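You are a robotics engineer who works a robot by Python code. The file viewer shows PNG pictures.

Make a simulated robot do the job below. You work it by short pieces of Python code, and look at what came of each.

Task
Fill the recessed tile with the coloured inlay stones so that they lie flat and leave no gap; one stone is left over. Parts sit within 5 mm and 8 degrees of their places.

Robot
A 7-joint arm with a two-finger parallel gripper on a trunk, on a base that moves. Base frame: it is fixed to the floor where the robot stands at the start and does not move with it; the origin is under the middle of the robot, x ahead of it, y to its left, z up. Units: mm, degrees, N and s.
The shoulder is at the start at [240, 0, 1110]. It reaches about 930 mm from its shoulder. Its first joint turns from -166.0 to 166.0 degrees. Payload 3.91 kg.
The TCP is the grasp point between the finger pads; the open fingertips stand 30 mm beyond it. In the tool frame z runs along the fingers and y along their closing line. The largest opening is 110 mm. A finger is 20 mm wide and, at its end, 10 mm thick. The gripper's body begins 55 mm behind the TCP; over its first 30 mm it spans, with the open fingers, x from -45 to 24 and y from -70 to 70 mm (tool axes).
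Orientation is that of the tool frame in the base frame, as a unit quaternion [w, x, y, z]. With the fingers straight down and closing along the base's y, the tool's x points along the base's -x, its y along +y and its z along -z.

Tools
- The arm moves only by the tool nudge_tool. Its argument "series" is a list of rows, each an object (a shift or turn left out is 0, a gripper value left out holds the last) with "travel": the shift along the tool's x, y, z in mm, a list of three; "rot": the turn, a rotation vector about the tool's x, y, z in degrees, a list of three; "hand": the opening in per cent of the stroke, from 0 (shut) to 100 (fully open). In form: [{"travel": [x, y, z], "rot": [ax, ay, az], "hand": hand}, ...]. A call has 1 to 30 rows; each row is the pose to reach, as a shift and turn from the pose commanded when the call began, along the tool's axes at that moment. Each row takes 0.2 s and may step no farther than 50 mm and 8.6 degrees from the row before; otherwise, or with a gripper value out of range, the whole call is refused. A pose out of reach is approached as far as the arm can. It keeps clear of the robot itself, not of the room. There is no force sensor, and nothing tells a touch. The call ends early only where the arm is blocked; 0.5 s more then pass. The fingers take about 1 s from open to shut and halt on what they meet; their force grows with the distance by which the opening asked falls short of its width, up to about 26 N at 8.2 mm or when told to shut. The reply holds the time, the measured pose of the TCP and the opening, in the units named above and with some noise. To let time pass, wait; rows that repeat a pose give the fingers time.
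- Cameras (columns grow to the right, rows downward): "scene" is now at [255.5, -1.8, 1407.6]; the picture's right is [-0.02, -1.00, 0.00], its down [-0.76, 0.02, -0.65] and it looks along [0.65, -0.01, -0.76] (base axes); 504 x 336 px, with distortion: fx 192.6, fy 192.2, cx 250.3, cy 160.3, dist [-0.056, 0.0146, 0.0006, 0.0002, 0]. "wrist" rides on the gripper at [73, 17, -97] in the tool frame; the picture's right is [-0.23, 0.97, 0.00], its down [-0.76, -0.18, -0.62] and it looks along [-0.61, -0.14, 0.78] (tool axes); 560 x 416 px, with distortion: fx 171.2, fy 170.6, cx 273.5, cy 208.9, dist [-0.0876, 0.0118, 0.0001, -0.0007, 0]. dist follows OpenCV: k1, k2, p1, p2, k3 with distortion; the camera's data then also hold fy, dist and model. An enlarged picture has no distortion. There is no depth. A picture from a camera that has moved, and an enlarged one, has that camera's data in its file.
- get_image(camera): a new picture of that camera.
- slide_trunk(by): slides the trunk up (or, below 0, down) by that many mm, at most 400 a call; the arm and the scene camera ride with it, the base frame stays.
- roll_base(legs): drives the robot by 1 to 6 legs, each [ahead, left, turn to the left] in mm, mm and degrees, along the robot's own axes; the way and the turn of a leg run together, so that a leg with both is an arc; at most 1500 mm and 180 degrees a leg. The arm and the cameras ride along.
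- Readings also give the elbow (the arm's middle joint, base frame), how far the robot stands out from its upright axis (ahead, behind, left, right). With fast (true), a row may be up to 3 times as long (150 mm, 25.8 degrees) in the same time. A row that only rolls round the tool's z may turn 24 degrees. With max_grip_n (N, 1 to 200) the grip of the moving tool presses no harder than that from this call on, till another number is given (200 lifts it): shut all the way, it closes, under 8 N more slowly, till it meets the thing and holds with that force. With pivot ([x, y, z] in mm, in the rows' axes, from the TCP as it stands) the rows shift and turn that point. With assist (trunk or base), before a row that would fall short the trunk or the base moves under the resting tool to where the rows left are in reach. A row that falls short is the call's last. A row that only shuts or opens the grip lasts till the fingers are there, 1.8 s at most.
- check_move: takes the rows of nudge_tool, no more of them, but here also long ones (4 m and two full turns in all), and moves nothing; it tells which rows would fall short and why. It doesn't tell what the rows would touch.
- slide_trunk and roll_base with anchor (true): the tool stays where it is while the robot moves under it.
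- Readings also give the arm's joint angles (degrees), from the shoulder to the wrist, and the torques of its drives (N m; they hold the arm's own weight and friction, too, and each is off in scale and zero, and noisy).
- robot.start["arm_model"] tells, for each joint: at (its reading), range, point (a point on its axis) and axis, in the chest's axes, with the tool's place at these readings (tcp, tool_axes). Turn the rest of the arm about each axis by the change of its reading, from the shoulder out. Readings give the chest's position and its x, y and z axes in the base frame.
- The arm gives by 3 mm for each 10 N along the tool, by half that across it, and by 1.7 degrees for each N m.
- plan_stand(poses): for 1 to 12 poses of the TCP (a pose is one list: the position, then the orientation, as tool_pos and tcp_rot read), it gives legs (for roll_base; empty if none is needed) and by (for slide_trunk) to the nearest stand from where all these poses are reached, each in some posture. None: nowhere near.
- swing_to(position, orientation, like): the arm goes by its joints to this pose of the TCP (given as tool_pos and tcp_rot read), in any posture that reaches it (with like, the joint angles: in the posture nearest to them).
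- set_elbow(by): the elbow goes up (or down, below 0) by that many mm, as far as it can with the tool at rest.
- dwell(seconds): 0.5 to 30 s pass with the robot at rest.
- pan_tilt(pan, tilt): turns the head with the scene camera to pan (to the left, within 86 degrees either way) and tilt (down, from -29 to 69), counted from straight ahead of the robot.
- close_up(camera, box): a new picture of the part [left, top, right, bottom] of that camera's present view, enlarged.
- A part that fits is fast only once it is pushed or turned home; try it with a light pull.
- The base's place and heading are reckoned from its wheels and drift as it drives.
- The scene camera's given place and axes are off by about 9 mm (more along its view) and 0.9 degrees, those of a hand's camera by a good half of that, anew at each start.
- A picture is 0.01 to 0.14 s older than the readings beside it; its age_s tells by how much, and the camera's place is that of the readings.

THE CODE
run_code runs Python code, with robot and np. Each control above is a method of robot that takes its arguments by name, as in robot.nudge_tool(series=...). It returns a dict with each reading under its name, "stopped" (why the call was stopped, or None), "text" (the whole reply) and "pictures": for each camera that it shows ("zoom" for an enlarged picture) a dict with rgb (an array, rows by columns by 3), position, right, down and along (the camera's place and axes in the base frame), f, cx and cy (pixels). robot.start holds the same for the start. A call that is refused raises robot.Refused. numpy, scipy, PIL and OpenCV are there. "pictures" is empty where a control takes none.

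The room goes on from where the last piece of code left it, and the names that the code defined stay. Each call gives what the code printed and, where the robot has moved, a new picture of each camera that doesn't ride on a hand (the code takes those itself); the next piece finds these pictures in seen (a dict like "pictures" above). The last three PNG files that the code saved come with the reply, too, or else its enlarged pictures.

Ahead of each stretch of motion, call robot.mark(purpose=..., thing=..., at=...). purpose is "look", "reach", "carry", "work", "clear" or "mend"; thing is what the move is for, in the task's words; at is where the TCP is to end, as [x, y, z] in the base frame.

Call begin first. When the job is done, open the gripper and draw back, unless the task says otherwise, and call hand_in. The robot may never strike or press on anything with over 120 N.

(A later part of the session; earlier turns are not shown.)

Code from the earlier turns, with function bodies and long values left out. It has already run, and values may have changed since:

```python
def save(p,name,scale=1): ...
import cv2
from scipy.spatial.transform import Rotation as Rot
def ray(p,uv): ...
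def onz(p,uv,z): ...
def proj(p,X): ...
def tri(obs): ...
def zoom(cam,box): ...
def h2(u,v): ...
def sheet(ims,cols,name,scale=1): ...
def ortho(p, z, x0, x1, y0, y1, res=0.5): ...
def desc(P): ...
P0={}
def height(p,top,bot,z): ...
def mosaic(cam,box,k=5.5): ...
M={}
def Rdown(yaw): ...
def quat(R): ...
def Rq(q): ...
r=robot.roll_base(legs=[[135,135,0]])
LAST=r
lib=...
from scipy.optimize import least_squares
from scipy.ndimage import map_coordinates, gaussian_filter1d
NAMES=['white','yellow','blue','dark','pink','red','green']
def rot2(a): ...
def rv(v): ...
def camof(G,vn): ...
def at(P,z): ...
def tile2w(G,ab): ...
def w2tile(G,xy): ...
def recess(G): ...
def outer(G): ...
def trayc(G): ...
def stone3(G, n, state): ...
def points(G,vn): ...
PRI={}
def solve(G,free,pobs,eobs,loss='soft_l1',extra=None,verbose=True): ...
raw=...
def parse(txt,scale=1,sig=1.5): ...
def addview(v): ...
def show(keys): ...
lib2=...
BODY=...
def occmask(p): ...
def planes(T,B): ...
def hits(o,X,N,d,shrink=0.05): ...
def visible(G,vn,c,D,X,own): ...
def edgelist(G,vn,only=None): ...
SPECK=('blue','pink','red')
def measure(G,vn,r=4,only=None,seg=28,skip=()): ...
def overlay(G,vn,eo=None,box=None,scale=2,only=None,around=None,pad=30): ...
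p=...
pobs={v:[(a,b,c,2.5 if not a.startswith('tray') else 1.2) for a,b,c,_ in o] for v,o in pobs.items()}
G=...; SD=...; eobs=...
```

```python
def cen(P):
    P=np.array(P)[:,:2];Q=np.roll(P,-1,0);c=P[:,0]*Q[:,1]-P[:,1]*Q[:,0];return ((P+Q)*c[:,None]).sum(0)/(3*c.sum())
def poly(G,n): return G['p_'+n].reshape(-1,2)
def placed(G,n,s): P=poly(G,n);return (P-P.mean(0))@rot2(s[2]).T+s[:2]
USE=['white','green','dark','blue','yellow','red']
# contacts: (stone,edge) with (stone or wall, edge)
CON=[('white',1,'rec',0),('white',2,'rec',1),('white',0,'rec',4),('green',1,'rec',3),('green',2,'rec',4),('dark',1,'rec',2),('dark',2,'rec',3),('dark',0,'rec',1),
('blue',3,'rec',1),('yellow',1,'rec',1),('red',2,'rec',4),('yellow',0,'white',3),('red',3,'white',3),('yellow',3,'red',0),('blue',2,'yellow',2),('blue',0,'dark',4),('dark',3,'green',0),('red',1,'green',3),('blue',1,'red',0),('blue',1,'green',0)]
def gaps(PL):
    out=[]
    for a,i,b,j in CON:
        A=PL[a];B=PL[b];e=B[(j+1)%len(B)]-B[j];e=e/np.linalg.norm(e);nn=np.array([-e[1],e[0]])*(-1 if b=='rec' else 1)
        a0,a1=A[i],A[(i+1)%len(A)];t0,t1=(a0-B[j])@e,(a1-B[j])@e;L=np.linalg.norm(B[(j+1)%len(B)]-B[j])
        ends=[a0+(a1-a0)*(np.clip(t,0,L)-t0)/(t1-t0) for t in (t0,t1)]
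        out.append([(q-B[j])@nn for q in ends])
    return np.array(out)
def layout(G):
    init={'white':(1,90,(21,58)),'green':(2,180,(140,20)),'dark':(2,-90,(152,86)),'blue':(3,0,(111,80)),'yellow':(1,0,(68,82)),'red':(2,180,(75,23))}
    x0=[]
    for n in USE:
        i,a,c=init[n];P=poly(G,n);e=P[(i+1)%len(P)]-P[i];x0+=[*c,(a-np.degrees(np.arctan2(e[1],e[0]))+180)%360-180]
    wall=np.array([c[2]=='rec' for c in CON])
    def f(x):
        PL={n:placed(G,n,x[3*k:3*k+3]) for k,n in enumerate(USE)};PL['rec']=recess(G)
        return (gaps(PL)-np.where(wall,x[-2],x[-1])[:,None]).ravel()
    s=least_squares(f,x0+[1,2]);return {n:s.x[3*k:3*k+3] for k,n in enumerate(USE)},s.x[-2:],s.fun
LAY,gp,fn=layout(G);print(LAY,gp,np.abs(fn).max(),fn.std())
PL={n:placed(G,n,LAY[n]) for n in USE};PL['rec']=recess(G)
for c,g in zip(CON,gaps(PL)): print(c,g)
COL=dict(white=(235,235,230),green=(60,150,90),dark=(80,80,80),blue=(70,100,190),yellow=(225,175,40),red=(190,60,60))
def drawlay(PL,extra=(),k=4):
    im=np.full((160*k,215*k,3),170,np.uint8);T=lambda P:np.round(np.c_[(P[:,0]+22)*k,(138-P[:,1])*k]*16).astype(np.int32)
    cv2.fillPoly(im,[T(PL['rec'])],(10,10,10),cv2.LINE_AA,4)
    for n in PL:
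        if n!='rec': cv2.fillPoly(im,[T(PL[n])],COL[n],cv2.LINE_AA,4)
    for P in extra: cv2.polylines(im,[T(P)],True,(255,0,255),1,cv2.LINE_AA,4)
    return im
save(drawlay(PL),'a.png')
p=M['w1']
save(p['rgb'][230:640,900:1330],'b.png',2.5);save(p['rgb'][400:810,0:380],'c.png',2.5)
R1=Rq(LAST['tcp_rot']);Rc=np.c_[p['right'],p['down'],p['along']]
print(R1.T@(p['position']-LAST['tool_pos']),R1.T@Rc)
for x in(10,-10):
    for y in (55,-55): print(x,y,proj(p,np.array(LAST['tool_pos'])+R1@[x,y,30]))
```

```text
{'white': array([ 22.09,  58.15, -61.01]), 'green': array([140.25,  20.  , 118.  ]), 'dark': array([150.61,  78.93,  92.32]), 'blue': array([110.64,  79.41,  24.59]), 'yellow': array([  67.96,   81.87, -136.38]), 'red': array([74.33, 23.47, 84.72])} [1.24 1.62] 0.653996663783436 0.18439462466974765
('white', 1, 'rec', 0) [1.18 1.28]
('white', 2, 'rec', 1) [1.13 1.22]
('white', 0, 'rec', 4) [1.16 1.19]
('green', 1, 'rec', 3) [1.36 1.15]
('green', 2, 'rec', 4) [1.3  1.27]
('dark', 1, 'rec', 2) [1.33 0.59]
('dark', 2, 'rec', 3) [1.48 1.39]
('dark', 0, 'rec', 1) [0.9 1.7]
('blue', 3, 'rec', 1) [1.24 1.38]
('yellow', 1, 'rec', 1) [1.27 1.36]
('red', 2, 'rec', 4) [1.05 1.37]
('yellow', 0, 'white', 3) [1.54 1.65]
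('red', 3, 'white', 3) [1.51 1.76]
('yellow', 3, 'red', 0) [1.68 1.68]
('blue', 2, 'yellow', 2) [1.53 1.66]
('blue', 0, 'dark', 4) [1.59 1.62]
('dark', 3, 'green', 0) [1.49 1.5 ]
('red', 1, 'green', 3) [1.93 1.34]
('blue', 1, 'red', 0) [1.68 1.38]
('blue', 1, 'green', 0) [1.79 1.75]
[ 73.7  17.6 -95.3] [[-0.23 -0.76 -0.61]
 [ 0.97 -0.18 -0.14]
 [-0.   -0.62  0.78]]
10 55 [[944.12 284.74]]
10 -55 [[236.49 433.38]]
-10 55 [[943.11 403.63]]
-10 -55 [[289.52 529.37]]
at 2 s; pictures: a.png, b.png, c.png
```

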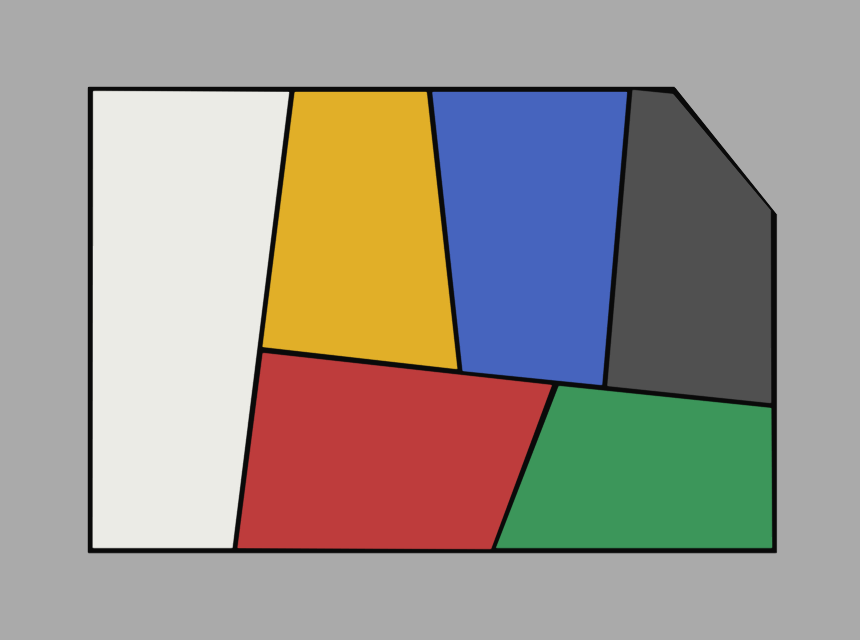

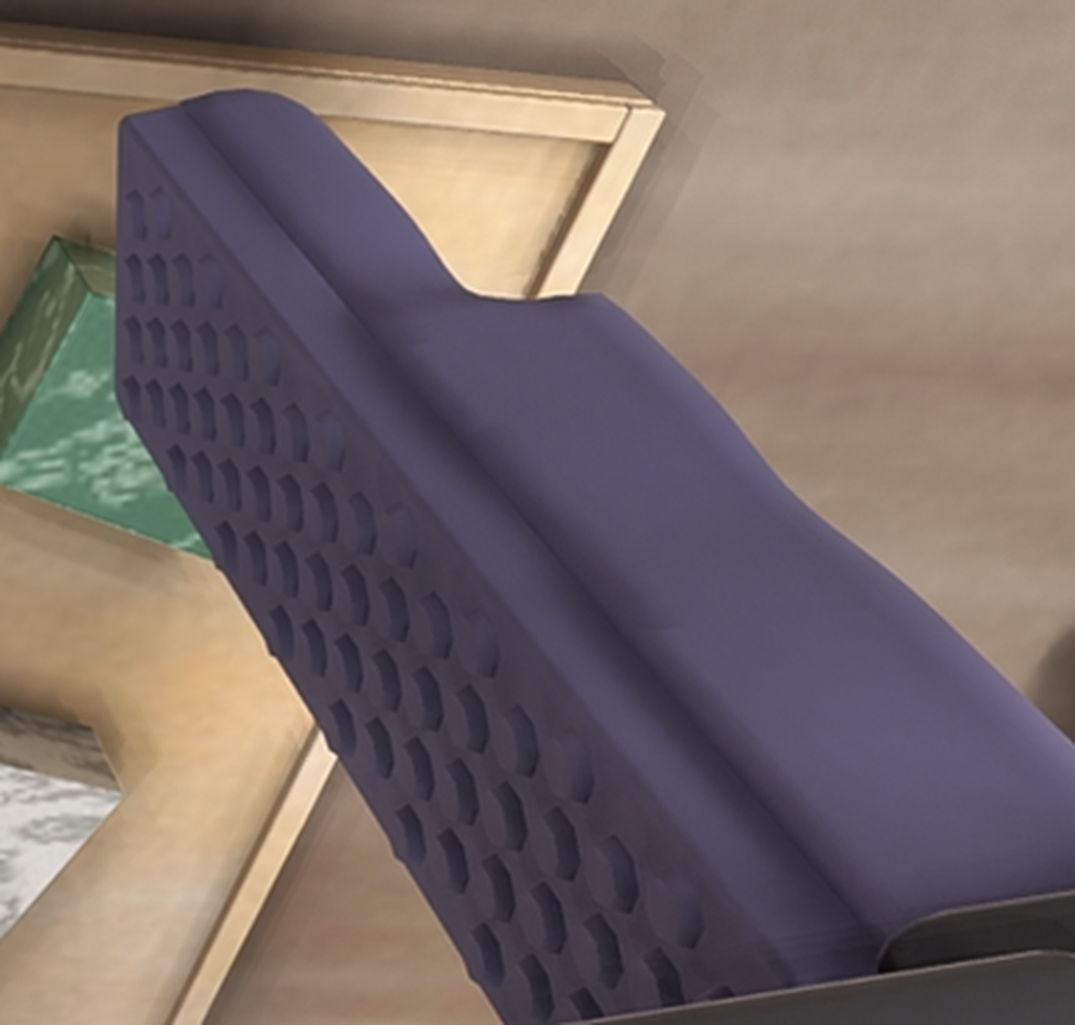

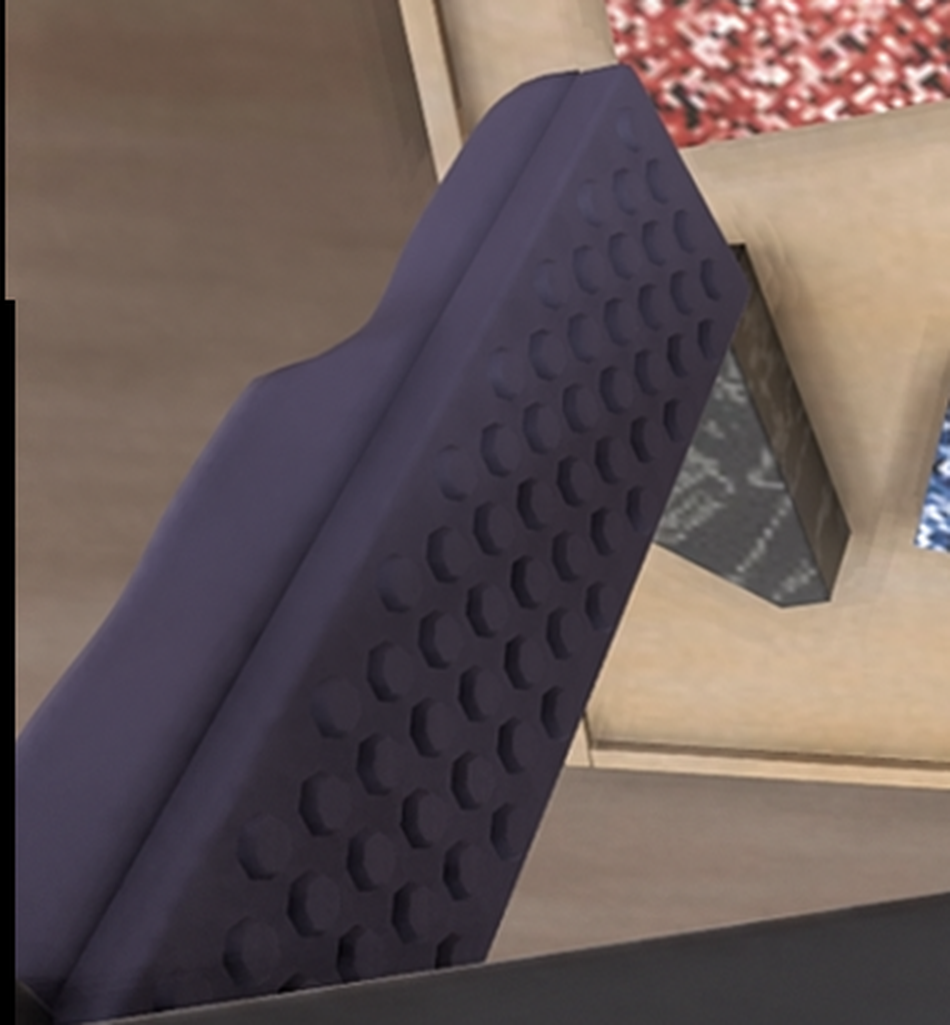

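```python
lib3=r'''
def mountN():
    T=[];Q=[]
    for v,p in M.items():
        if p['cam']=='wrist' and 'read' in p:
            R=Rq(p['read']['tcp_rot']);T.append(R.T@(p['position']-np.array(p['read']['tool_pos'])));Q.append(R.T@np.c_[p['right'],p['down'],p['along']])
    return np.mean(T,0),Rot.from_matrix(np.array(Q)).mean().as_matrix()
def cam_in_tool(G):
    m=G['m_wrist'];return NT+NR@m[:3],NR@rv(m[3:6])
def toolof(G,vn):
    c=camof(G,vn);t,R=cam_in_tool(G);Rt=np.c_[c['right'],c['down'],c['along']]@R.T
    return c['position']-Rt@t,Rt
def toolcam(G,vn):
    t,R=cam_in_tool(G);p=M[vn];return dict(position=t,right=R[:,0],down=R[:,1],along=R[:,2],f=p['f']*(1+G['m_wrist'][6]/100),cx=p['cx'],cy=p['cy'])
def extra(G):
    out=[]
    for vn,wd,sx,sy,uv in FOBS:
        out+=list((proj(toolcam(G,vn),[sx*G['fing'][0],sy*(wd/2+G['fing'][1]),30])[0]-uv)/2.0)
    return np.array(out)
def yawof(R): return np.degrees(np.arctan2(-R[0,1],R[1,1]))
def wrap(a): return (a+180)%360-180
GRIP={'green':(0,2,0,90),'dark':(2,4,0,180),'blue':(1,3,0,90),'white':(1,3,0,0),'yellow':(1,3,0,90),'red':(0,2,0,90)}
def grip(G,n):
    # grip centre, yaw and width for the stone as it lies on the tray
    i,j,off,pyaw=GRIP[n];P=poly(G,n);k=len(P)
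    def nrm(i): e=P[(i+1)%k]-P[i];e=e/np.linalg.norm(e);return np.array([-e[1],e[0]])
    y=nrm(i)-nrm(j);y/=np.linalg.norm(y);turn=LAY[n][2]+G['tile'][2]-90
    psi=np.degrees(np.arctan2(y[1],y[0]))-90
    psi=psi+180*round((pyaw-turn-psi)/180);place=psi+turn
    psi=(psi+75)%360-75
    R=Rdown(psi);x=R[:2,0];y=R[:2,1];c=cen(P)+off*x
    def span(c):
        return [((P[q]-c)@nrm(q))/(y@nrm(q)) for q in (i,j)]
    s=span(c);c=c+y*np.mean(s)
    w=max(abs(np.diff(span(c+d*x))[0]) for d in(-9,9))
    return c,psi,w,place
def fingers(c,psi,w,hw=10,th=11):
    R=Rdown(psi)[:2,:2];return [np.array([[-hw,s*w/2],[hw,s*w/2],[hw,s*(w/2+th)],[-hw,s*(w/2+th)]])@R.T+c for s in(1,-1)]
def pdist(A,B):
    best=-1e9
    for P,Q in((A,B),(B,A)):
        for i in range(len(P)):
            e=P[(i+1)%len(P)]-P[i];nn=np.array([-e[1],e[0]])/np.linalg.norm(e);nn*=np.sign(nn@(P[i]-P.mean(0)))
            best=max(best,((Q-P[i])@nn).min())
    return best
def to_place(G,n,xy,s=None):
    s=LAY[n] if s is None else s
    return tile2w(G,(np.atleast_2d(xy)-poly(G,n).mean(0))@rot2(s[2]).T+s[:2])
'''
exec(lib3)
M['w0']['read']=robot.start;M['w1']['read']=LAST
NT,NR=mountN();print(NT,NR)
FOBS=[('w1',110,1,1,np.array([947.7,277.0])),('w1',110,-1,1,np.array([946.5,386.5])),('w1',110,1,-1,np.array([250.9,425.5])),('w1',110,-1,-1,np.array([300.3,514.]))]
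G['fing']=np.array([9,0.]);PRI['fing']=(np.array([9.5,0]),np.array([1,.4]))
G,SD=solve(G,list(G),pobs,eobs,extra=extra)
show(['m_wrist','fing','tile','rec','z']);print(extra(G),cam_in_tool(G)[0])
LAY,gp,fn=layout(G);PL={n:placed(G,n,LAY[n]) for n in USE};PL['rec']=recess(G)
ORDER=['green','dark','blue','white','yellow','red']
GRIP['blue']=(1,3,-9,90)
ex=[]
for k,n in enumerate(ORDER):
    c,psi,wd,pl=grip(G,n)
    F=fingers(c,psi,wd+14)
    rest=[m for m in NAMES if m not in ORDER[:k+1]]
    d=min((min(pdist(f,poly(G,m)) for f in F),m) for m in rest)
    F2=[w2tile(G,to_place(G,n,f)) for f in fingers(c,psi,wd+6)];ex+=F2
    d2=min([(min(pdist(f,PL[m]) for f in F2),m) for m in ORDER[:k]] or [(99,'')])
    print(n,c,'psi',round(psi,1),'w',round(wd,1),'place',to_place(G,n,c)[0],round(pl,1),'pick clear',d,'place clear',d2)
save(drawlay(PL,ex),'a.png')
```

```text
[ 73.37  17.83 -95.3 ] [[-0.23 -0.76 -0.61]
 [ 0.97 -0.18 -0.14]
 [ 0.   -0.62  0.78]]
rms {'s0': (0.59, 221), 's1': (0.44, 176), 'w0': (0.56, 137), 'w1': (0.64, 240)}
m_wrist [-2.24  2.16 -2.2   0.08  0.22  0.16 -0.01] +- [0.39 0.33 1.12 0.09 0.13 0.13 0.05]
fing [ 9.31 -0.01] +- [0.19 0.39]
tile [826.74 390.18   3.41] +- [4.67 6.44 0.18]
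rec [172.06 116.44  25.47  31.8 ] +- [2.16 1.48 1.35 2.17]
z [826.06 805.58 825.33 814.06 796.52 807.77] +- [4.25 4.49 4.3  4.44 4.65 4.51]
[ 0.03  0.02 -0.01  0.19  0.34 -0.21 -0.45  0.09] [ 73.56  15.57 -98.36]
green [709.94  -3.8 ] psi 59.0 w 38.8 place [855.22 252.19] 90.5 pick clear (np.float64(32.11059120625409), 'white') place clear (99, '')
dark [ 729.89 -328.14] psi 175.2 w 38.8 place [907.59 243.12] 181.0 pick clear (np.float64(10.094757042022714), 'blue') place clear (np.float64(21.881564375644544), 'green')
blue [ 755.07 -246.41] psi 152.4 w 71.1 place [912.71 293.31] 90.5 pick clear (np.float64(2.78039046024094), 'yellow') place clear (np.float64(3.7450963245738027), 'green')
white [816.61 -66.41] psi 147.3 w 43.2 place [889.38 371.65] -0.2 pick clear (np.float64(12.948040619347983), 'yellow') place clear (np.float64(32.60822525959819), 'blue')
yellow [ 797.15 -163.71] psi -47.0 w 67.2 place [912.7  326.83] 90.1 pick clear (np.float64(61.960192436080796), 'pink') place clear (np.float64(5.8870292148594), 'blue')
red [ 645.54 -263.23] psi 91.8 w 46.2 place [854.84 318.12] 90.1 pick clear (np.float64(129.22872154137167), 'pink') place clear (np.float64(-13.31686071249772), 'yellow')
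at 2 s; pictures: a.png
```

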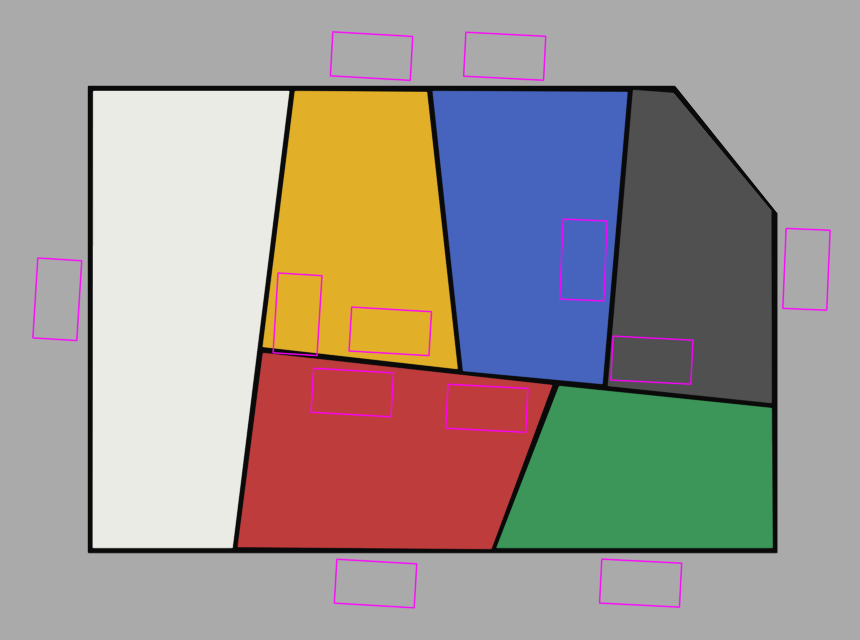

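```python
lib4=r'''
def rowsfrom(poses):
    p0,R0=CMD['p'],CMD['R'];rows=[];prev=np.zeros(3)
    for p,R,h in poses:
        v=np.degrees(Rot.from_matrix(R0.T@R).as_rotvec());a=np.linalg.norm(v)
        if a>90:
            v2=v*(a-360)/a
            if np.linalg.norm(v2-prev)<np.linalg.norm(v-prev): v=v2
        prev=v
        row={'travel':[round(float(x),2) for x in R0.T@(p-p0)],'rot':[round(float(x),3) for x in v]}
        if h is not None: row['hand']=round(float(h)/1.1,2)
        rows.append(row)
    return rows
def sm(x): x=np.clip(x,0,1);return x*x*(3-2*x)
def path(p1,psi1,up=0,down=0,hand=None,hwin=(0.15,0.7),ywin=(0,1),tilt1=None,vmax=44,wmax=8.2,first=None,acc=3,dec=4):
    # a smooth arc from the commanded pose: leaves upward, arrives downward
    p0=CMD['p'];p1=np.array(p1,float);psi0=CMD['psi'];t0=CMD['tilt'];t1=t0 if tilt1 is None else np.array(tilt1)
    u=np.linspace(0,1,801)[:,None];Z=np.array([0,0,1.])
    B=[p0,p0+Z*up*.6,p0+Z*up,p1+Z*down,p1+Z*down*.6,p1]
    from math import comb
    P=sum(comb(5,k)*u**k*(1-u)**(5-k)*B[k] for k in range(6))
    hfrac=sum(comb(5,k)*u**k*(1-u)**(5-k) for k in range(3,6))[:,0]
    yf=np.clip((hfrac-ywin[0])/(ywin[1]-ywin[0]),0,1)
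    psi=psi0+(psi1-psi0)*yf
    dz=np.abs(np.diff(P[:,2]));dl=np.linalg.norm(np.diff(P,axis=0),axis=1)
    cost=np.maximum(np.maximum(dl/vmax,np.abs(np.diff(psi))/wmax),dz/(0.55*vmax))+1e-9
    S=np.r_[0,np.cumsum(cost)]
    for n in range(2,60):
        k=np.arange(n)+1;wv=np.minimum(1,np.minimum(k/(acc+.0),(n+1-k)/(dec+.0)))
        if wv.sum()>=S[-1]: break
    ss=np.cumsum(wv)/wv.sum()*S[-1];out=[]
    for j,s in enumerate(ss):
        q=np.array([np.interp(s,S,P[:,i]) for i in range(3)]);a=np.interp(s,S,psi);f=(j+1)/n
        h=None if hand is None else CMD['hand']+(hand-CMD['hand'])*np.clip((f-hwin[0])/(hwin[1]-hwin[0]),0,1)
        t=t0+(t1-t0)*f
        out.append((q,rv([t[0],t[1],0])@Rdown(a),h,a,t))
    return out
def line(p1,psi1=None,fr=(.3,.65,.9,1),hand=None,tilt1=None,lat=None,start=None):
    c=CMD if start is None else dict(p=start[0],psi=start[3],tilt=start[4])
    p0=c['p'];psi0=c['psi'];psi1=psi0 if psi1 is None else psi1;t0=c['tilt'];t1=t0 if tilt1 is None else np.array(tilt1);out=[]
    for j,f in enumerate(fr):
        g=f if lat is None else lat[j]
        q=p0+(np.array(p1)-p0)*[g,g,f];a=psi0+(psi1-psi0)*g;t=t0+(t1-t0)*g
        out.append((q,rv([t[0],t[1],0])@Rdown(a),hand,a,t))
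    return out
def hold(last,hand): return [(last[0],last[1],hand,last[3],last[4])]
def here(): return (CMD['p'],CMD['R'],None,CMD['psi'],CMD['tilt'])
LOG=[]
def go(poses,**kw):
    global LAST
    r=robot.nudge_tool(series=rowsfrom([q[:3] for q in poses]),**kw);LAST=r
    q=poses[-1];CMD.update(p=np.array(q[0]),R=q[1],psi=q[3],tilt=np.array(q[4]))
    hs=[q[2] for q in poses if q[2] is not None]
    if hs: CMD['hand']=hs[-1]
    R=Rq(r['tcp_rot']);LOG.append((dict(CMD),r))
    print(len(poses),'rows; stopped:',r['stopped'],'| t',r['t'],'| pos',r['tool_pos'],'err',np.array(r['tool_pos'])-CMD['p'],'rot err',np.degrees(Rot.from_matrix(R@CMD['R'].T).as_rotvec()),'| width',r['width'],'| j',r['joint angles'],'elbow',r['elbow'],'chest',r['chest position'])
    if r['stopped']: print(r['text'])
    return r
def check(poses): return robot.check_move(series=rowsfrom([q[:3] for q in poses]))['text']
'''
exec(lib4)
CMD=dict(p=np.array([561.1,-133.6,1054.0]),R=Rdown(-0.05),psi=-0.05,tilt=np.zeros(2),hand=110.)
seq=[];ps=0
for n in ORDER:
    c,psi,wd,pl=grip(G,n);q=to_place(G,n,c)[0]
    for xy,a in((c,psi),(q,pl)): seq.append((np.r_[xy,860],Rdown(a),None))
print(check(seq))
c,psi,wd,pl=grip(G,'green')
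pp=path([*c,890],psi,up=0,down=90,hand=wd+18)
for q in pp: print(q[0],round(q[3],1),round(q[2],1))
print(check(pp))
```

```text
Traceback (most recent call last):
  File "code13", line 68, in <module>
    print(check(seq))
          ~~~~~^^^^^
Refused: row 9 goes too far
at 2 s; pictures: scene
```

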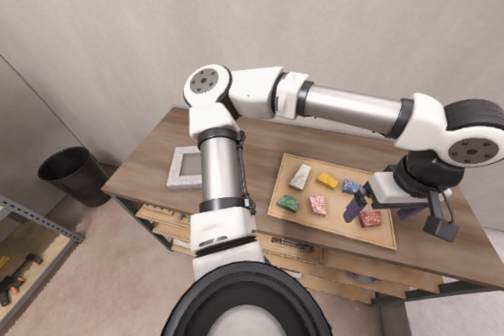

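```python
print(check(seq[:8]))
print(check(seq[6:]))
c,psi,wd,pl=grip(G,'green')
pp=path([*c,890],psi,up=0,down=90,hand=wd+18)
for q in pp: print(q[0],round(q[3],1),round(q[2],1))
print(check(pp))
```

```text
every row is in reach
every row is in reach
[ 567.69 -127.85 1050.55] 2.6 110.0
[ 580.87 -116.36 1043.27] 7.8 108.4
[ 600.64  -99.12 1031.62] 15.6 100.3
[ 620.4   -81.88 1019.01] 23.5 92.3
[ 640.17  -64.64 1005.17] 31.3 84.2
[659.94 -47.4  989.54] 39.1 76.2
[679.71 -30.16 970.75] 47.0 68.1
[697.17 -14.93 947.83] 53.9 60.0
[706.87  -6.47 924.7 ] 57.8 56.8
[709.54  -4.14 907.35] 58.8 56.8
[709.92  -3.81 895.78] 59.0 56.8
[709.94  -3.8  890.  ] 59.0 56.8
every row is in reach
at 2 s; pictures: scene
```

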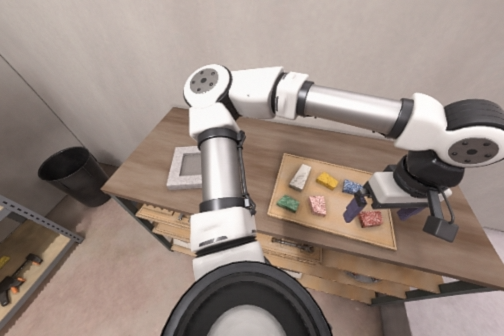

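```python
robot.mark(purpose='reach',thing='green stone',at=[float(c[0]),float(c[1]),850])
r=go(pp)
STATE={}
def snap(vn,box=(130,70,450,265)):
    M[vn]=mosaic('wrist',list(box));M[vn]['read']=LAST;M[vn]['state']=dict(STATE);M[vn]['cmd']=dict(CMD);addview(vn)
snap('w2',(90,60,480,270))
print(M['w2']['rgb'].shape)
save(overlay(G,'w2',scale=0.75),'a.png')
```

```text
12 rows; stopped: None | t 4.9 | pos [708.4, -3.2, 889.5] err [-1.54  0.6  -0.5 ] rot err [ 0.06 -0.1  -0.05] | width 56.3 | j [-42.5, 95.3, 95.1, 131.0, 89.4, 82.7, 32.8] elbow [660.1, 351.4, 1138.9] chest [273.5, 136.1, 1110.6]
(1362, 2493, 3)
at 5 s; pictures: scene, a.png
```

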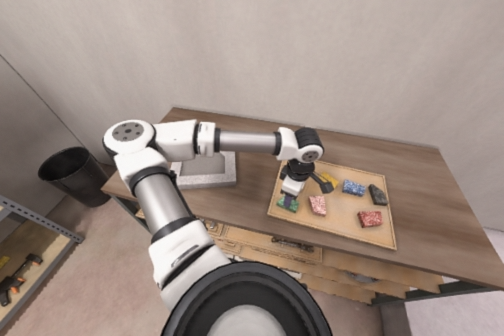

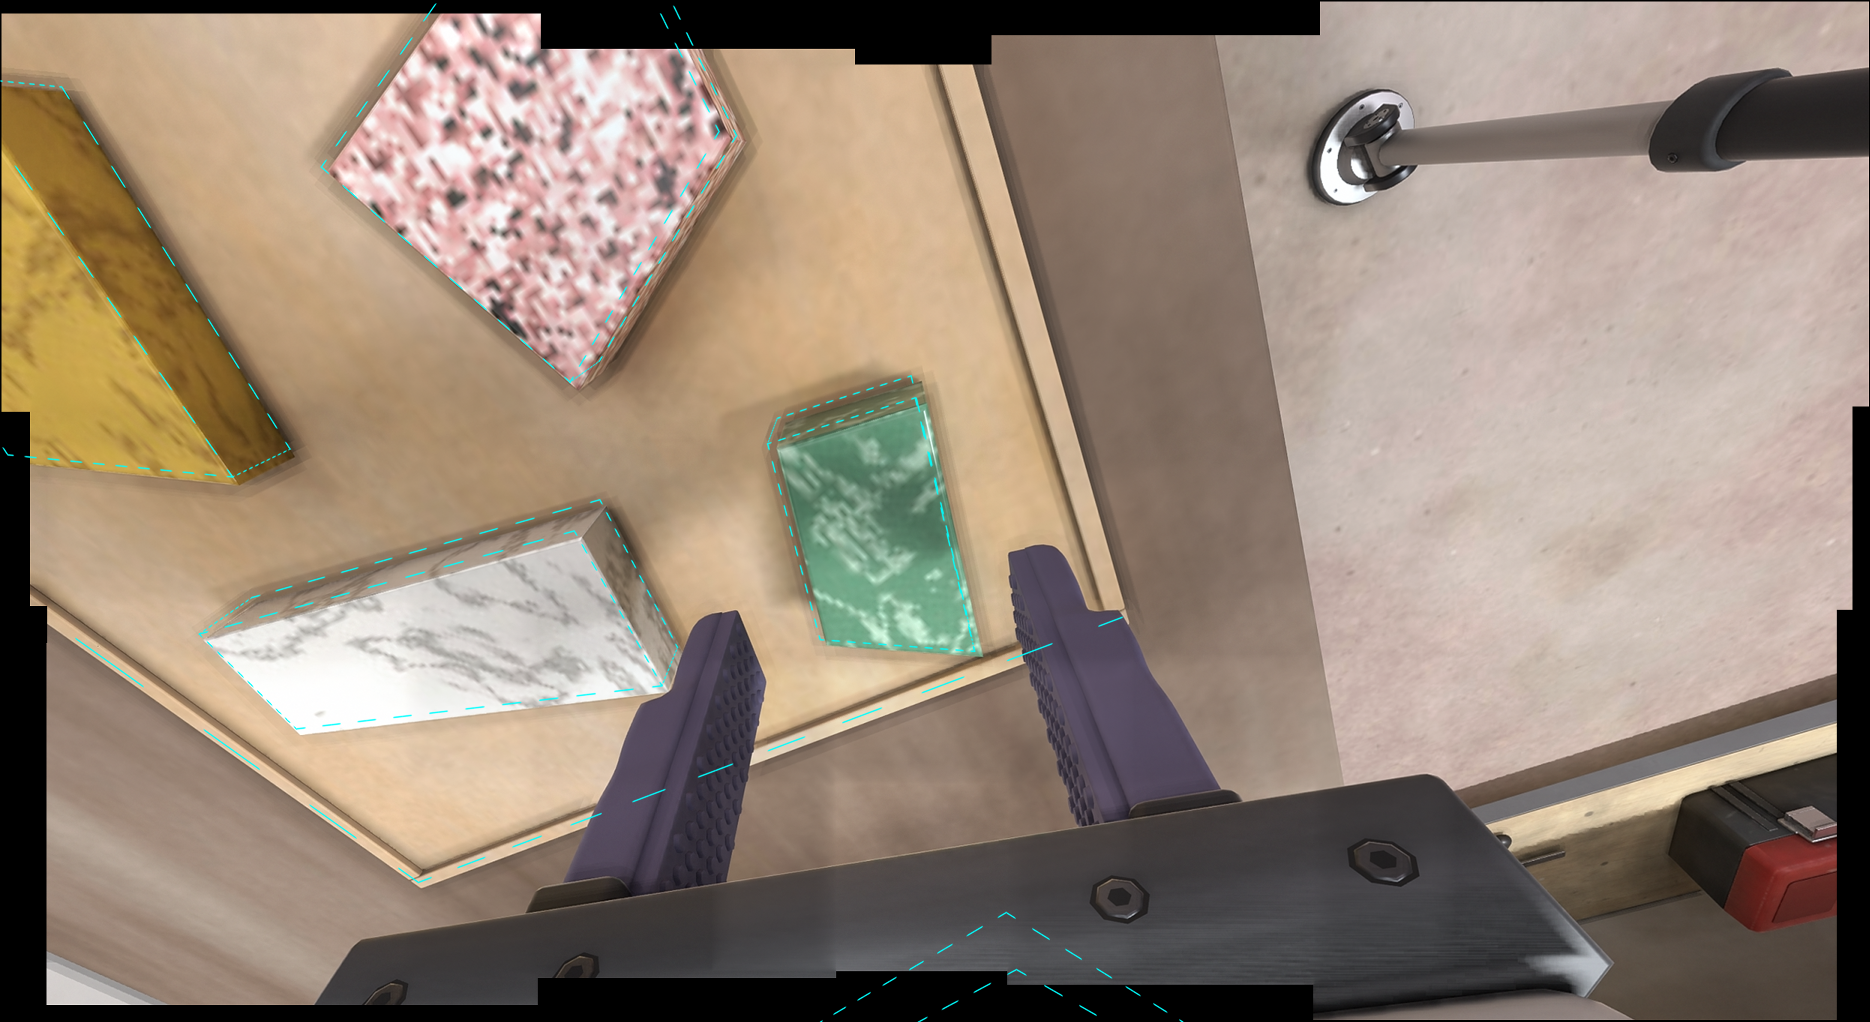

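```python
print('foot',onz(camof(G,'w2'),[[1365/.75,147/.75]],0))
pobs['w2']=parse("""green t1 779 452 t2 924 406 t3 982 656 t0 829 646
white t2 581 538 b2 605 505 t1 205 639 t0 301 735
pink t1 330 173
yellow t3 238 485 b3 295 454
tray t1 420 888""",0.75,3)
NT,NR=mountN();print(NT)
G,SD=solve(G,list(G),pobs,eobs,extra=extra)
eobs['w2']=measure(G,'w2',4,seg=50)
M['s2']=mosaic('scene',[155,140,405,255]);addview('s2')
G,SD=solve(G,list(G),pobs,eobs,extra=extra)
show(['m_scene','m_wrist','fing','tile','rec','z','v_w2','v_w1'])
save(overlay(G,'w2',eobs['w2'],box=[0,0,1600,1200],scale=1),'a.png')
save(overlay(G,'s2',scale=1.2),'b.png')
tc=toolcam(G,'w2');im=M['w2']['rgb'].copy()
for sx in(1,-1):
    for sy in(1,-1):
        u=proj(tc,[sx*G['fing'][0],sy*LAST['width']/2,30])[0];print(sx,sy,u);cv2.circle(im,tuple(np.round(u).astype(int).tolist()),2,(0,255,0),-1)
save(im[700:960,900:1450],'c.png',3)
```

```text
foot [[254.48 309.56   0.  ]]
[ 73.04  17.75 -95.55]
rms {'s0': (0.59, 221), 's1': (0.45, 176), 'w0': (0.56, 137), 'w1': (0.64, 240), 'w2': (0.47, 24)}
rms {'s0': (0.6, 221), 's1': (0.46, 176), 'w0': (0.56, 137), 'w1': (0.66, 240), 'w2': (0.93, 109)}
m_scene [ 1.1  -3.85  7.3   0.75  0.06  0.02 -0.01] +- [1.13 1.15 1.52 0.1  0.13 0.13 0.05]
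m_wrist [-2.56  1.82 -3.43  0.07  0.33  0.12 -0.01] +- [0.33 0.29 0.96 0.07 0.11 0.11 0.05]
fing [9.39 0.37] +- [0.18 0.34]
tile [823.12 389.7    3.54] +- [1.36 1.8  0.16]
rec [171.53 115.98  25.45  31.77] +- [0.59 0.43 1.31 2.13]
z [828.29 808.04 827.97 816.75 799.27 810.22] +- [1.23 1.28 1.33 1.36 1.4  1.41]
v_w2 [-0.16 -0.54 -0.41  0.04  0.07 -0.01] +- [0.45 0.44 0.43 0.08 0.07 0.07]
v_w1 [ 0.2   0.61 -0.07 -0.07  0.03  0.04] +- [0.42 0.41 0.37 0.06 0.06 0.06]
1 1 [1340.46  737.8 ]
1 -1 [986.75 812.5 ]
-1 1 [1353.04  842.18]
-1 -1 [1024.25  906.44]
at 5 s; pictures: a.png, b.png, c.png
```

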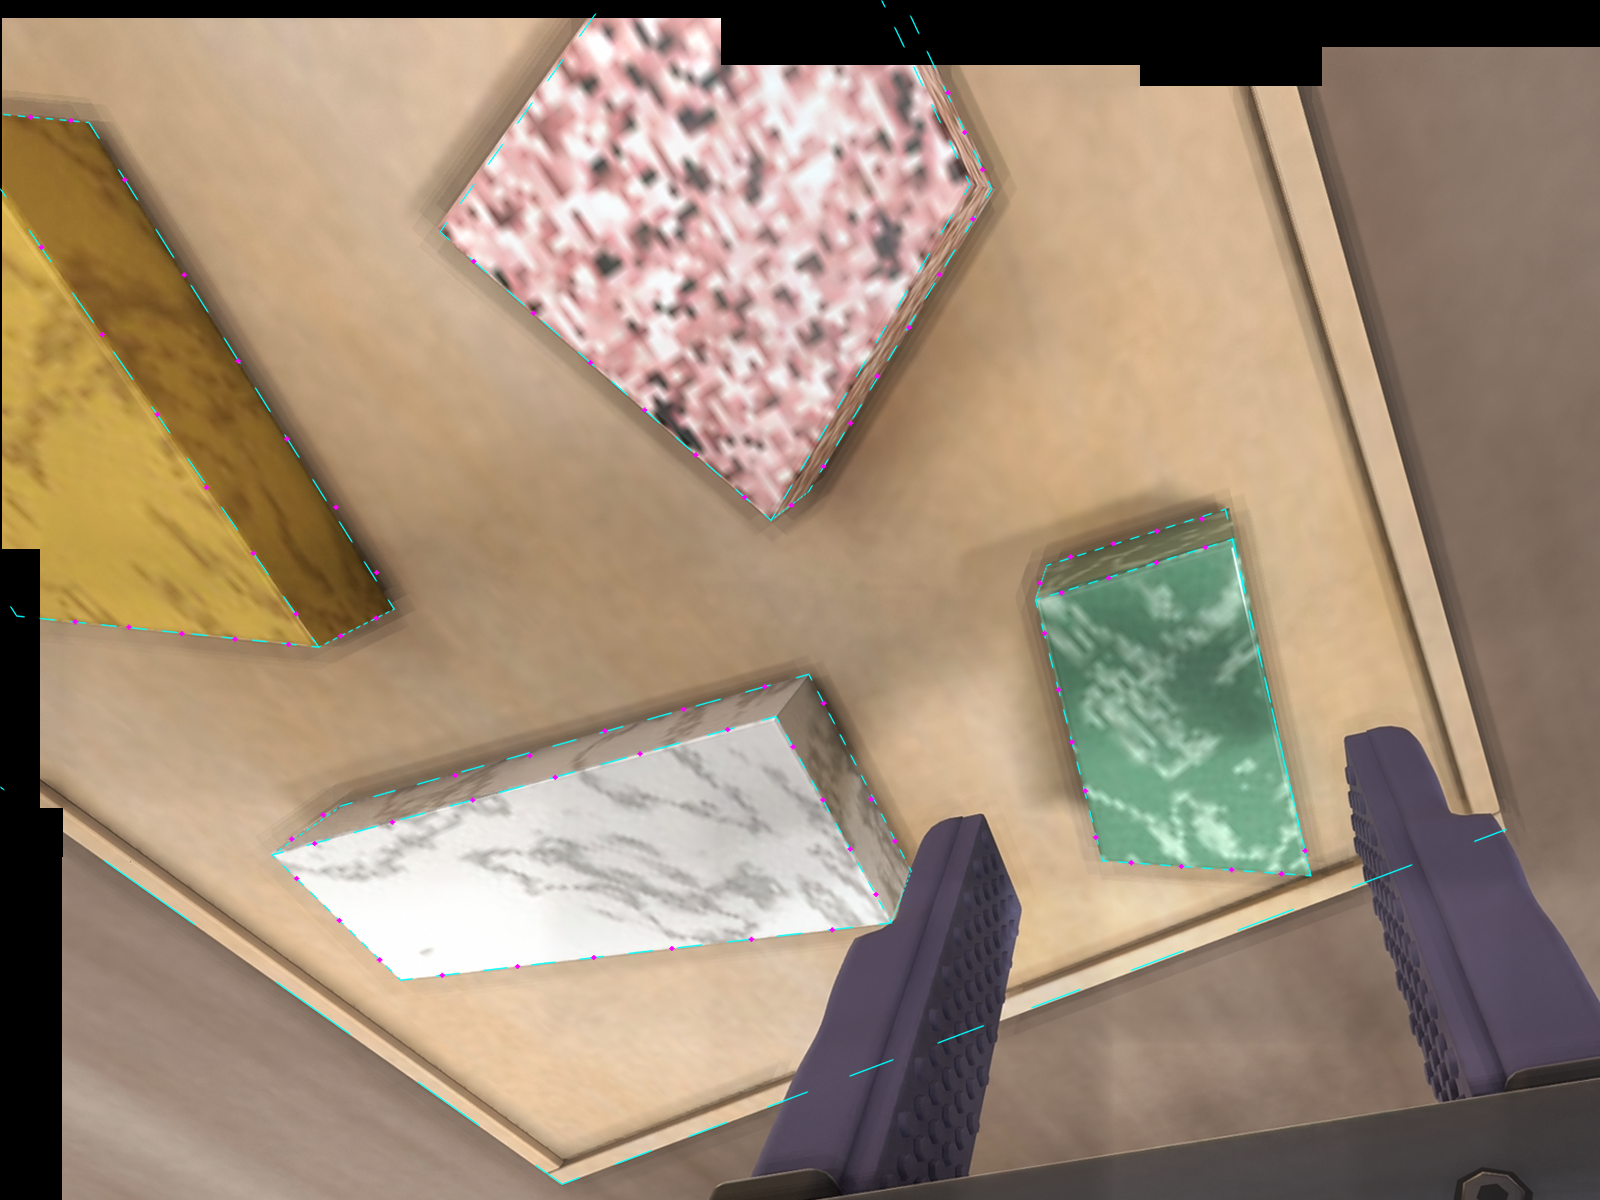

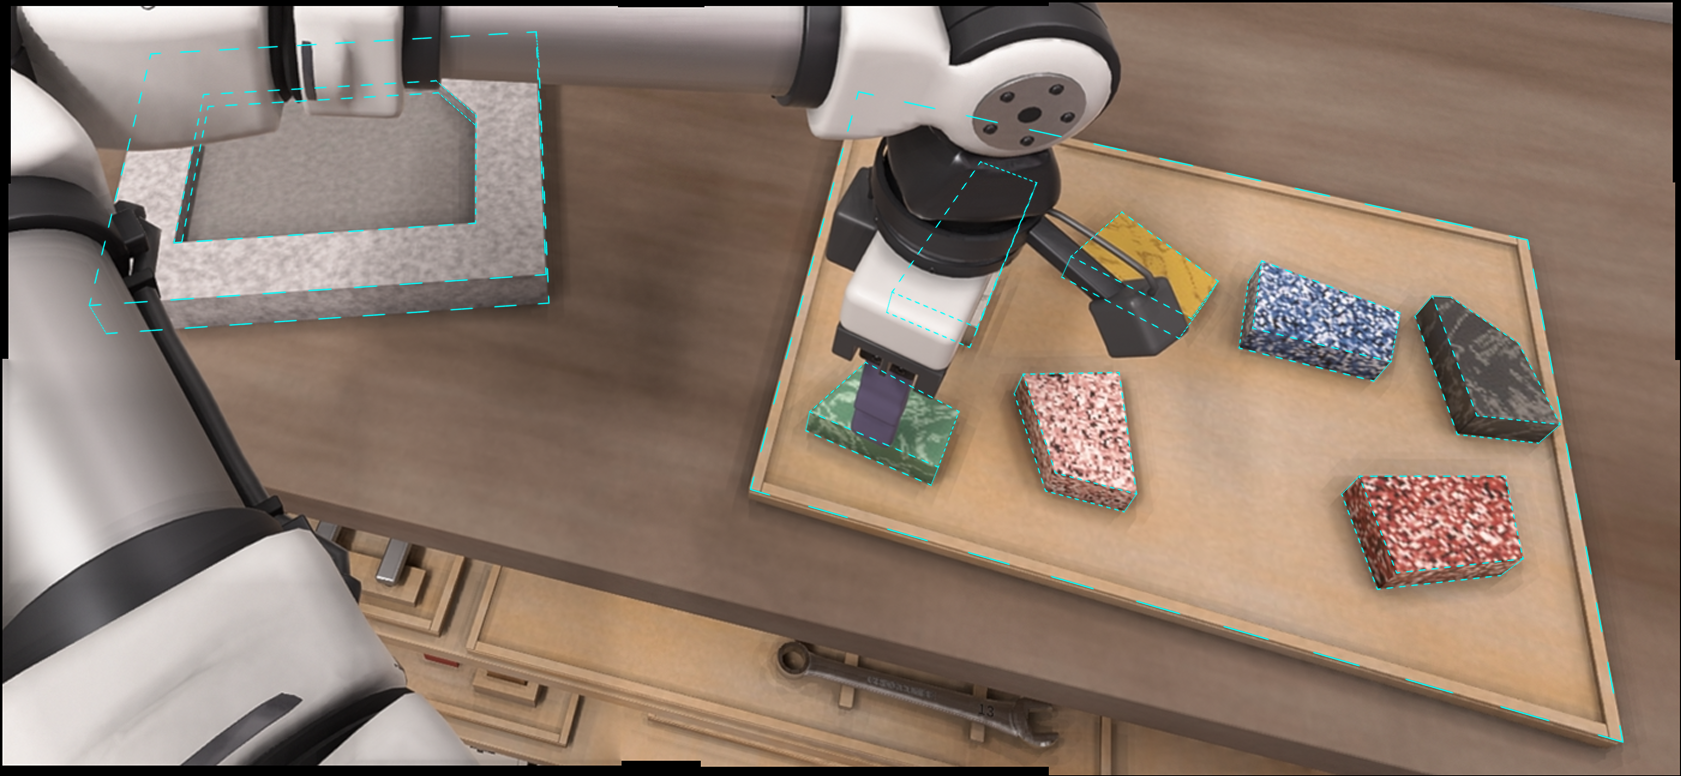

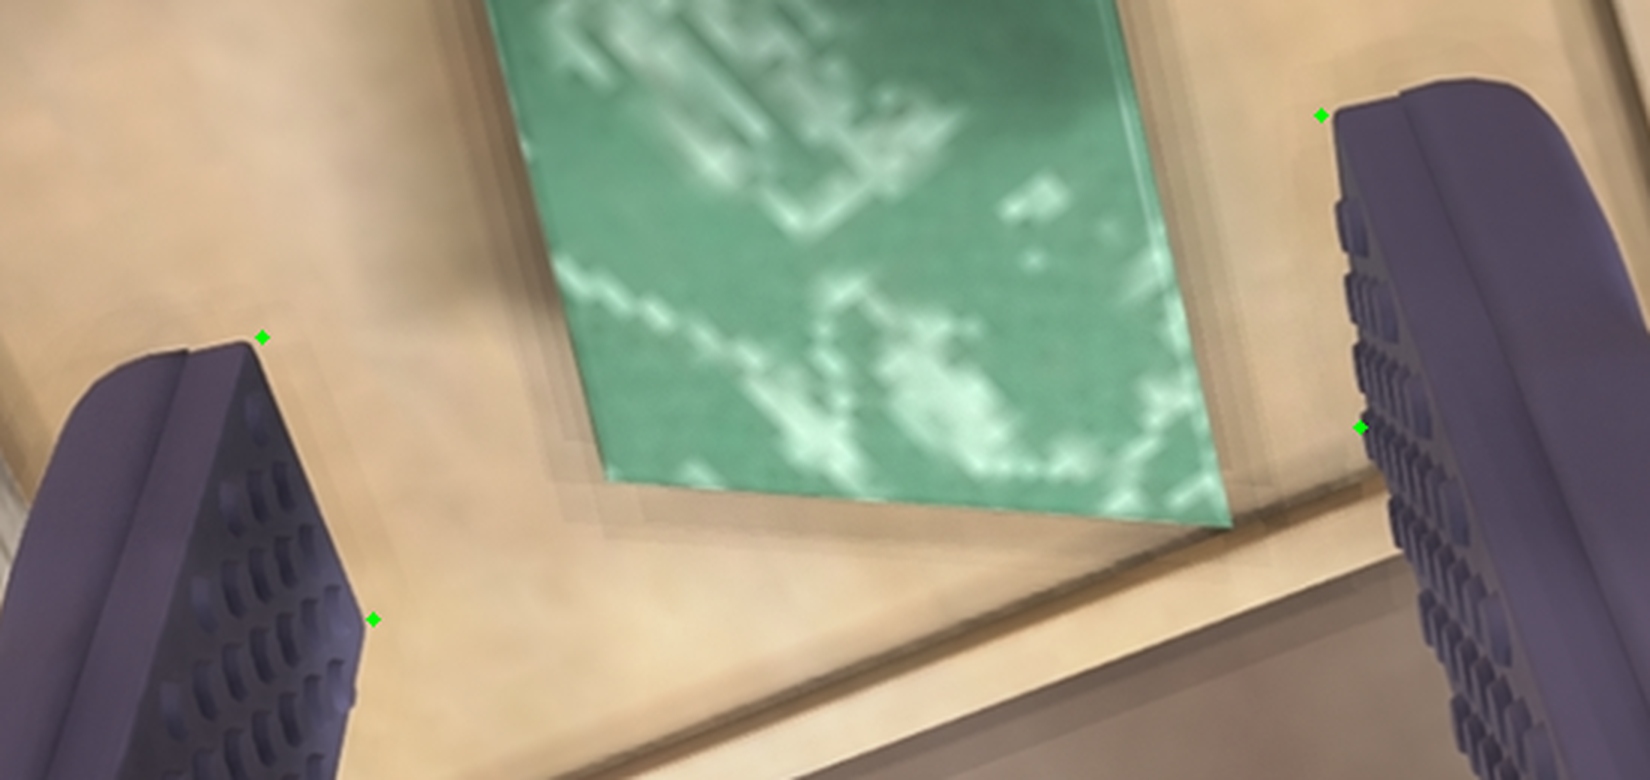

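```python
FOBS+=[('w2',56.55,1,-1,np.array([982.5,812.7])),('w2',56.55,-1,-1,np.array([1021.5,908])),('w2',56.55,1,1,np.array([1344,736.]))]
PRI['fing']=(np.array([9.5,0.6]),np.array([1,.5]))
k=1/1.2
M['s2']['occ']=[np.array([(0,0),(1125,0),(1125,100),(1065,190),(1180,280),(1192,335),(1165,360),(1105,360),(1025,245),(985,290),(940,392),(915,395),(895,450),(848,438),(858,365),(828,358),(822,260),(870,140),(805,135),(780,100),(440,88),(405,120),(285,135),(130,152),(160,225),(165,300),(280,495),(480,770),(0,776)])*k]
for v in('w2',):
    M[v]['occ']=[np.array([(525,912),(535,885),(620,875),(632,895)])/.75,np.array([(1128,820),(1135,798),(1235,788),(1242,802)])/.75];M[v].pop('mask',None)
pobs['s2']=parse("tray t0 750 489 t2 1528 239 t3 1623 741",1.2,1.2)
for it in range(2):
    eobs={v:measure(G,v,4,seg=50 if v=='w2' else 28) for v in M}
    G,SD=solve(G,list(G),pobs,eobs,extra=extra)
show(['m_scene','m_wrist','fing','tile','rec','rim','z','v_w2']);print(extra(G))
LAY,gp,fn=layout(G);print(gp,np.abs(fn).max(),fn.std())
for n in NAMES: print(n,*desc(poly(G,n)))
tp,tR=toolof(G,'w2');print('tool',tp,yawof(tR),np.degrees(Rot.from_matrix(tR@CMD['R'].T).as_rotvec()),'cmd',CMD['p'],CMD['psi'])
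print(grip(G,'green'))
```

```text
rms {'s0': (0.63, 222), 's1': (0.63, 180), 's2': (0.44, 103), 'w0': (0.72, 138), 'w1': (0.73, 240), 'w2': (0.85, 111)}
rms {'s0': (0.63, 222), 's1': (0.63, 179), 's2': (0.43, 102), 'w0': (0.73, 138), 'w1': (0.73, 239), 'w2': (0.82, 116)}
m_scene [ 1.67 -4.32  7.15  0.74  0.09  0.09 -0.01] +- [1.01 1.04 1.45 0.09 0.12 0.12 0.05]
m_wrist [-2.28  1.93 -4.31  0.06  0.23  0.17 -0.01] +- [0.29 0.26 0.92 0.07 0.1  0.11 0.05]
fing [9.5  0.71] +- [0.15 0.28]
tile [823.33 388.63   3.47] +- [1.29 1.71 0.15]
rec [171.22 115.86  25.08  30.25] +- [0.57 0.4  1.23 0.92]
rim [39.31 39.33 39.22 39.46] +- [0.16 0.18 0.15 0.21]
z [829.64 809.48 828.96 817.71 800.29 811.69] +- [1.18 1.23 1.25 1.27 1.31 1.34]
v_w2 [-0.26 -0.39 -0.46  0.02  0.03 -0.03] +- [0.45 0.43 0.43 0.07 0.07 0.07]
[-0.23 -0.05 -0.27  0.47  0.34 -0.39 -0.29  0.2   0.01  0.24 -0.4  -0.24  0.25  0.14]
[1.14 1.72] 0.27459634657351595 0.11850391477231845
white L [34.3, 113.7, 48.6, 114.5] ang [96.8, 90.4, 89.6, 83.2] A 4712 c [816.4, -67.3]
yellow L [63.6, 32.9, 69.5, 48.5] ang [89.7, 97.7, 95.5, 77.1] A 2679 c [794.6, -162.6]
blue L [72.8, 34.8, 69.6, 48.4] ang [85.2, 89.2, 102.0, 83.6] A 2938 c [760.3, -248.9]
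dark L [10.0, 37.9, 47.8, 40.7, 73.5] ang [92.2, 132.3, 140.4, 83.9, 91.1] A 2450 c [734.6, -325.4]
pink L [51.1, 68.4, 38.9, 55.8] ang [86.2, 81.4, 80.8, 111.6] A 2735 c [696.6, -99.9]
red L [72.4, 43.3, 62.8, 48.6] ang [91.0, 75.6, 110.4, 82.9] A 3034 c [643.4, -262.4]
green L [52.8, 34.4, 68.3, 43.3] ang [104.7, 96.8, 89.7, 68.8] A 2280 c [706.8, -4.2]
tool [708.64  -3.04 889.59] 58.91100525631584 [ 0.1  -0.11 -0.06] cmd [709.94  -3.8  890.  ] 58.96956857475254
(array([707.47,  -3.4 ]), np.float64(58.779932058210875), np.float64(38.8675386623624), np.float64(90.34284029939231))
at 5 s; pictures: none, as the robot has not moved
```

```python
lib5=r'''
def pose_state(T,R):
    # R = rv([rx,ry,0]) @ rv([0,0,yaw])
    zc=R[:,2];ax=np.cross([0,0,1],zc);t=np.degrees(np.arcsin(min(1,np.linalg.norm(ax))))*ax/(np.linalg.norm(ax)+1e-12)
    Y=rv(t).T@R;return np.r_[T,t[:2],np.degrees(np.arctan2(Y[1,0],Y[0,0]))]
def state_pose(s): return s[:3],rv([s[3],s[4],0])@rv([0,0,s[5]])
def traystate(G,n): return np.r_[poly(G,n).mean(0),G['z'][1],0,0,0]
def inhand(G,vn,s):
    tp,tR=toolof(G,vn);T,R=state_pose(s);return tR.T@(T-tp),tR.T@R
def carried(ih,tp,tR): return pose_state(tp+tR@ih[0],tR@ih[1])
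def goalstate(G,n,lay=None):
    l=LAY[n] if lay is None else lay
    return np.r_[tile2w(G,l[:2])[0],G['z'][3],0,0,l[2]+G['tile'][2]-90]
def toolfor(ih,s):
    T,R=state_pose(s);tR=R@ih[1].T;return T-tR@ih[0],tR
def pick_down(n,vn,depth=6.8):
    c,psi,wd,pl=grip(G,n);tp,tR=toolof(G,vn)
    tgt=np.r_[c,G['z'][0]-depth+30];d=tgt-tp;dpsi=wrap(psi-yawof(tR))
    print('correction',d,dpsi,'stone width',wd)
    pp=line(CMD['p']+d,CMD['psi']+dpsi,fr=(.2,.55,.85,.97,1),lat=(.5,.9,1,1,1))
    return pp+hold(pp[-1],0)
def clearance(pp,n,ih):
    # least air gap between the carried stone and everything else, along the path
    worst=(99,'',0);Q=[here()]+pp
    for k in range(len(Q)-1):
        for f in (.25,.5,.75,1):
            p=Q[k][0]*(1-f)+Q[k+1][0]*f;a=Q[k][3]*(1-f)+Q[k+1][3]*f
            H=dict(G);H['s_']=carried(ih,p,Rdown(a));T,B=stone3(H,n,'s_');zb=B[:,2].min()
            obs=[(m,)+stone3(G,m,STATE.get(m))[:1] for m in NAMES if m!=n]+[('tile',at(tile2w(G,outer(G)),G['z'][2]))]
            for m,O in obs:
                d=max(pdist(B[:,:2],O[:,:2]),zb-O[:,2].max())
                if d<worst[0]: worst=(round(d,1),m,k)
    return worst
'''
exec(lib5)
pp=pick_down('green','w2')
robot.mark(purpose='reach',thing='green stone',at=pp[-1][0].tolist())
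r=go(pp)
snap('w3',(170,110,400,265))
save(overlay(G,'w3',scale=1),'a.png')
```

```text
correction [ -1.17  -0.36 -36.75] -0.1310731981049571 stone width 38.8675386623624
6 rows; stopped: None | t 7.2 | pos [707.8, -4.2, 852.3] err [-0.96 -0.04 -0.95] rot err [ 0.06 -0.1   0.08] | width 38.1 | j [-41.7, 93.0, 100.4, 130.5, 94.6, 80.3, 32.1] elbow [666.5, 347.9, 1119.1] chest [273.5, 136.1, 1110.6]
at 7 s; pictures: scene, a.png
```

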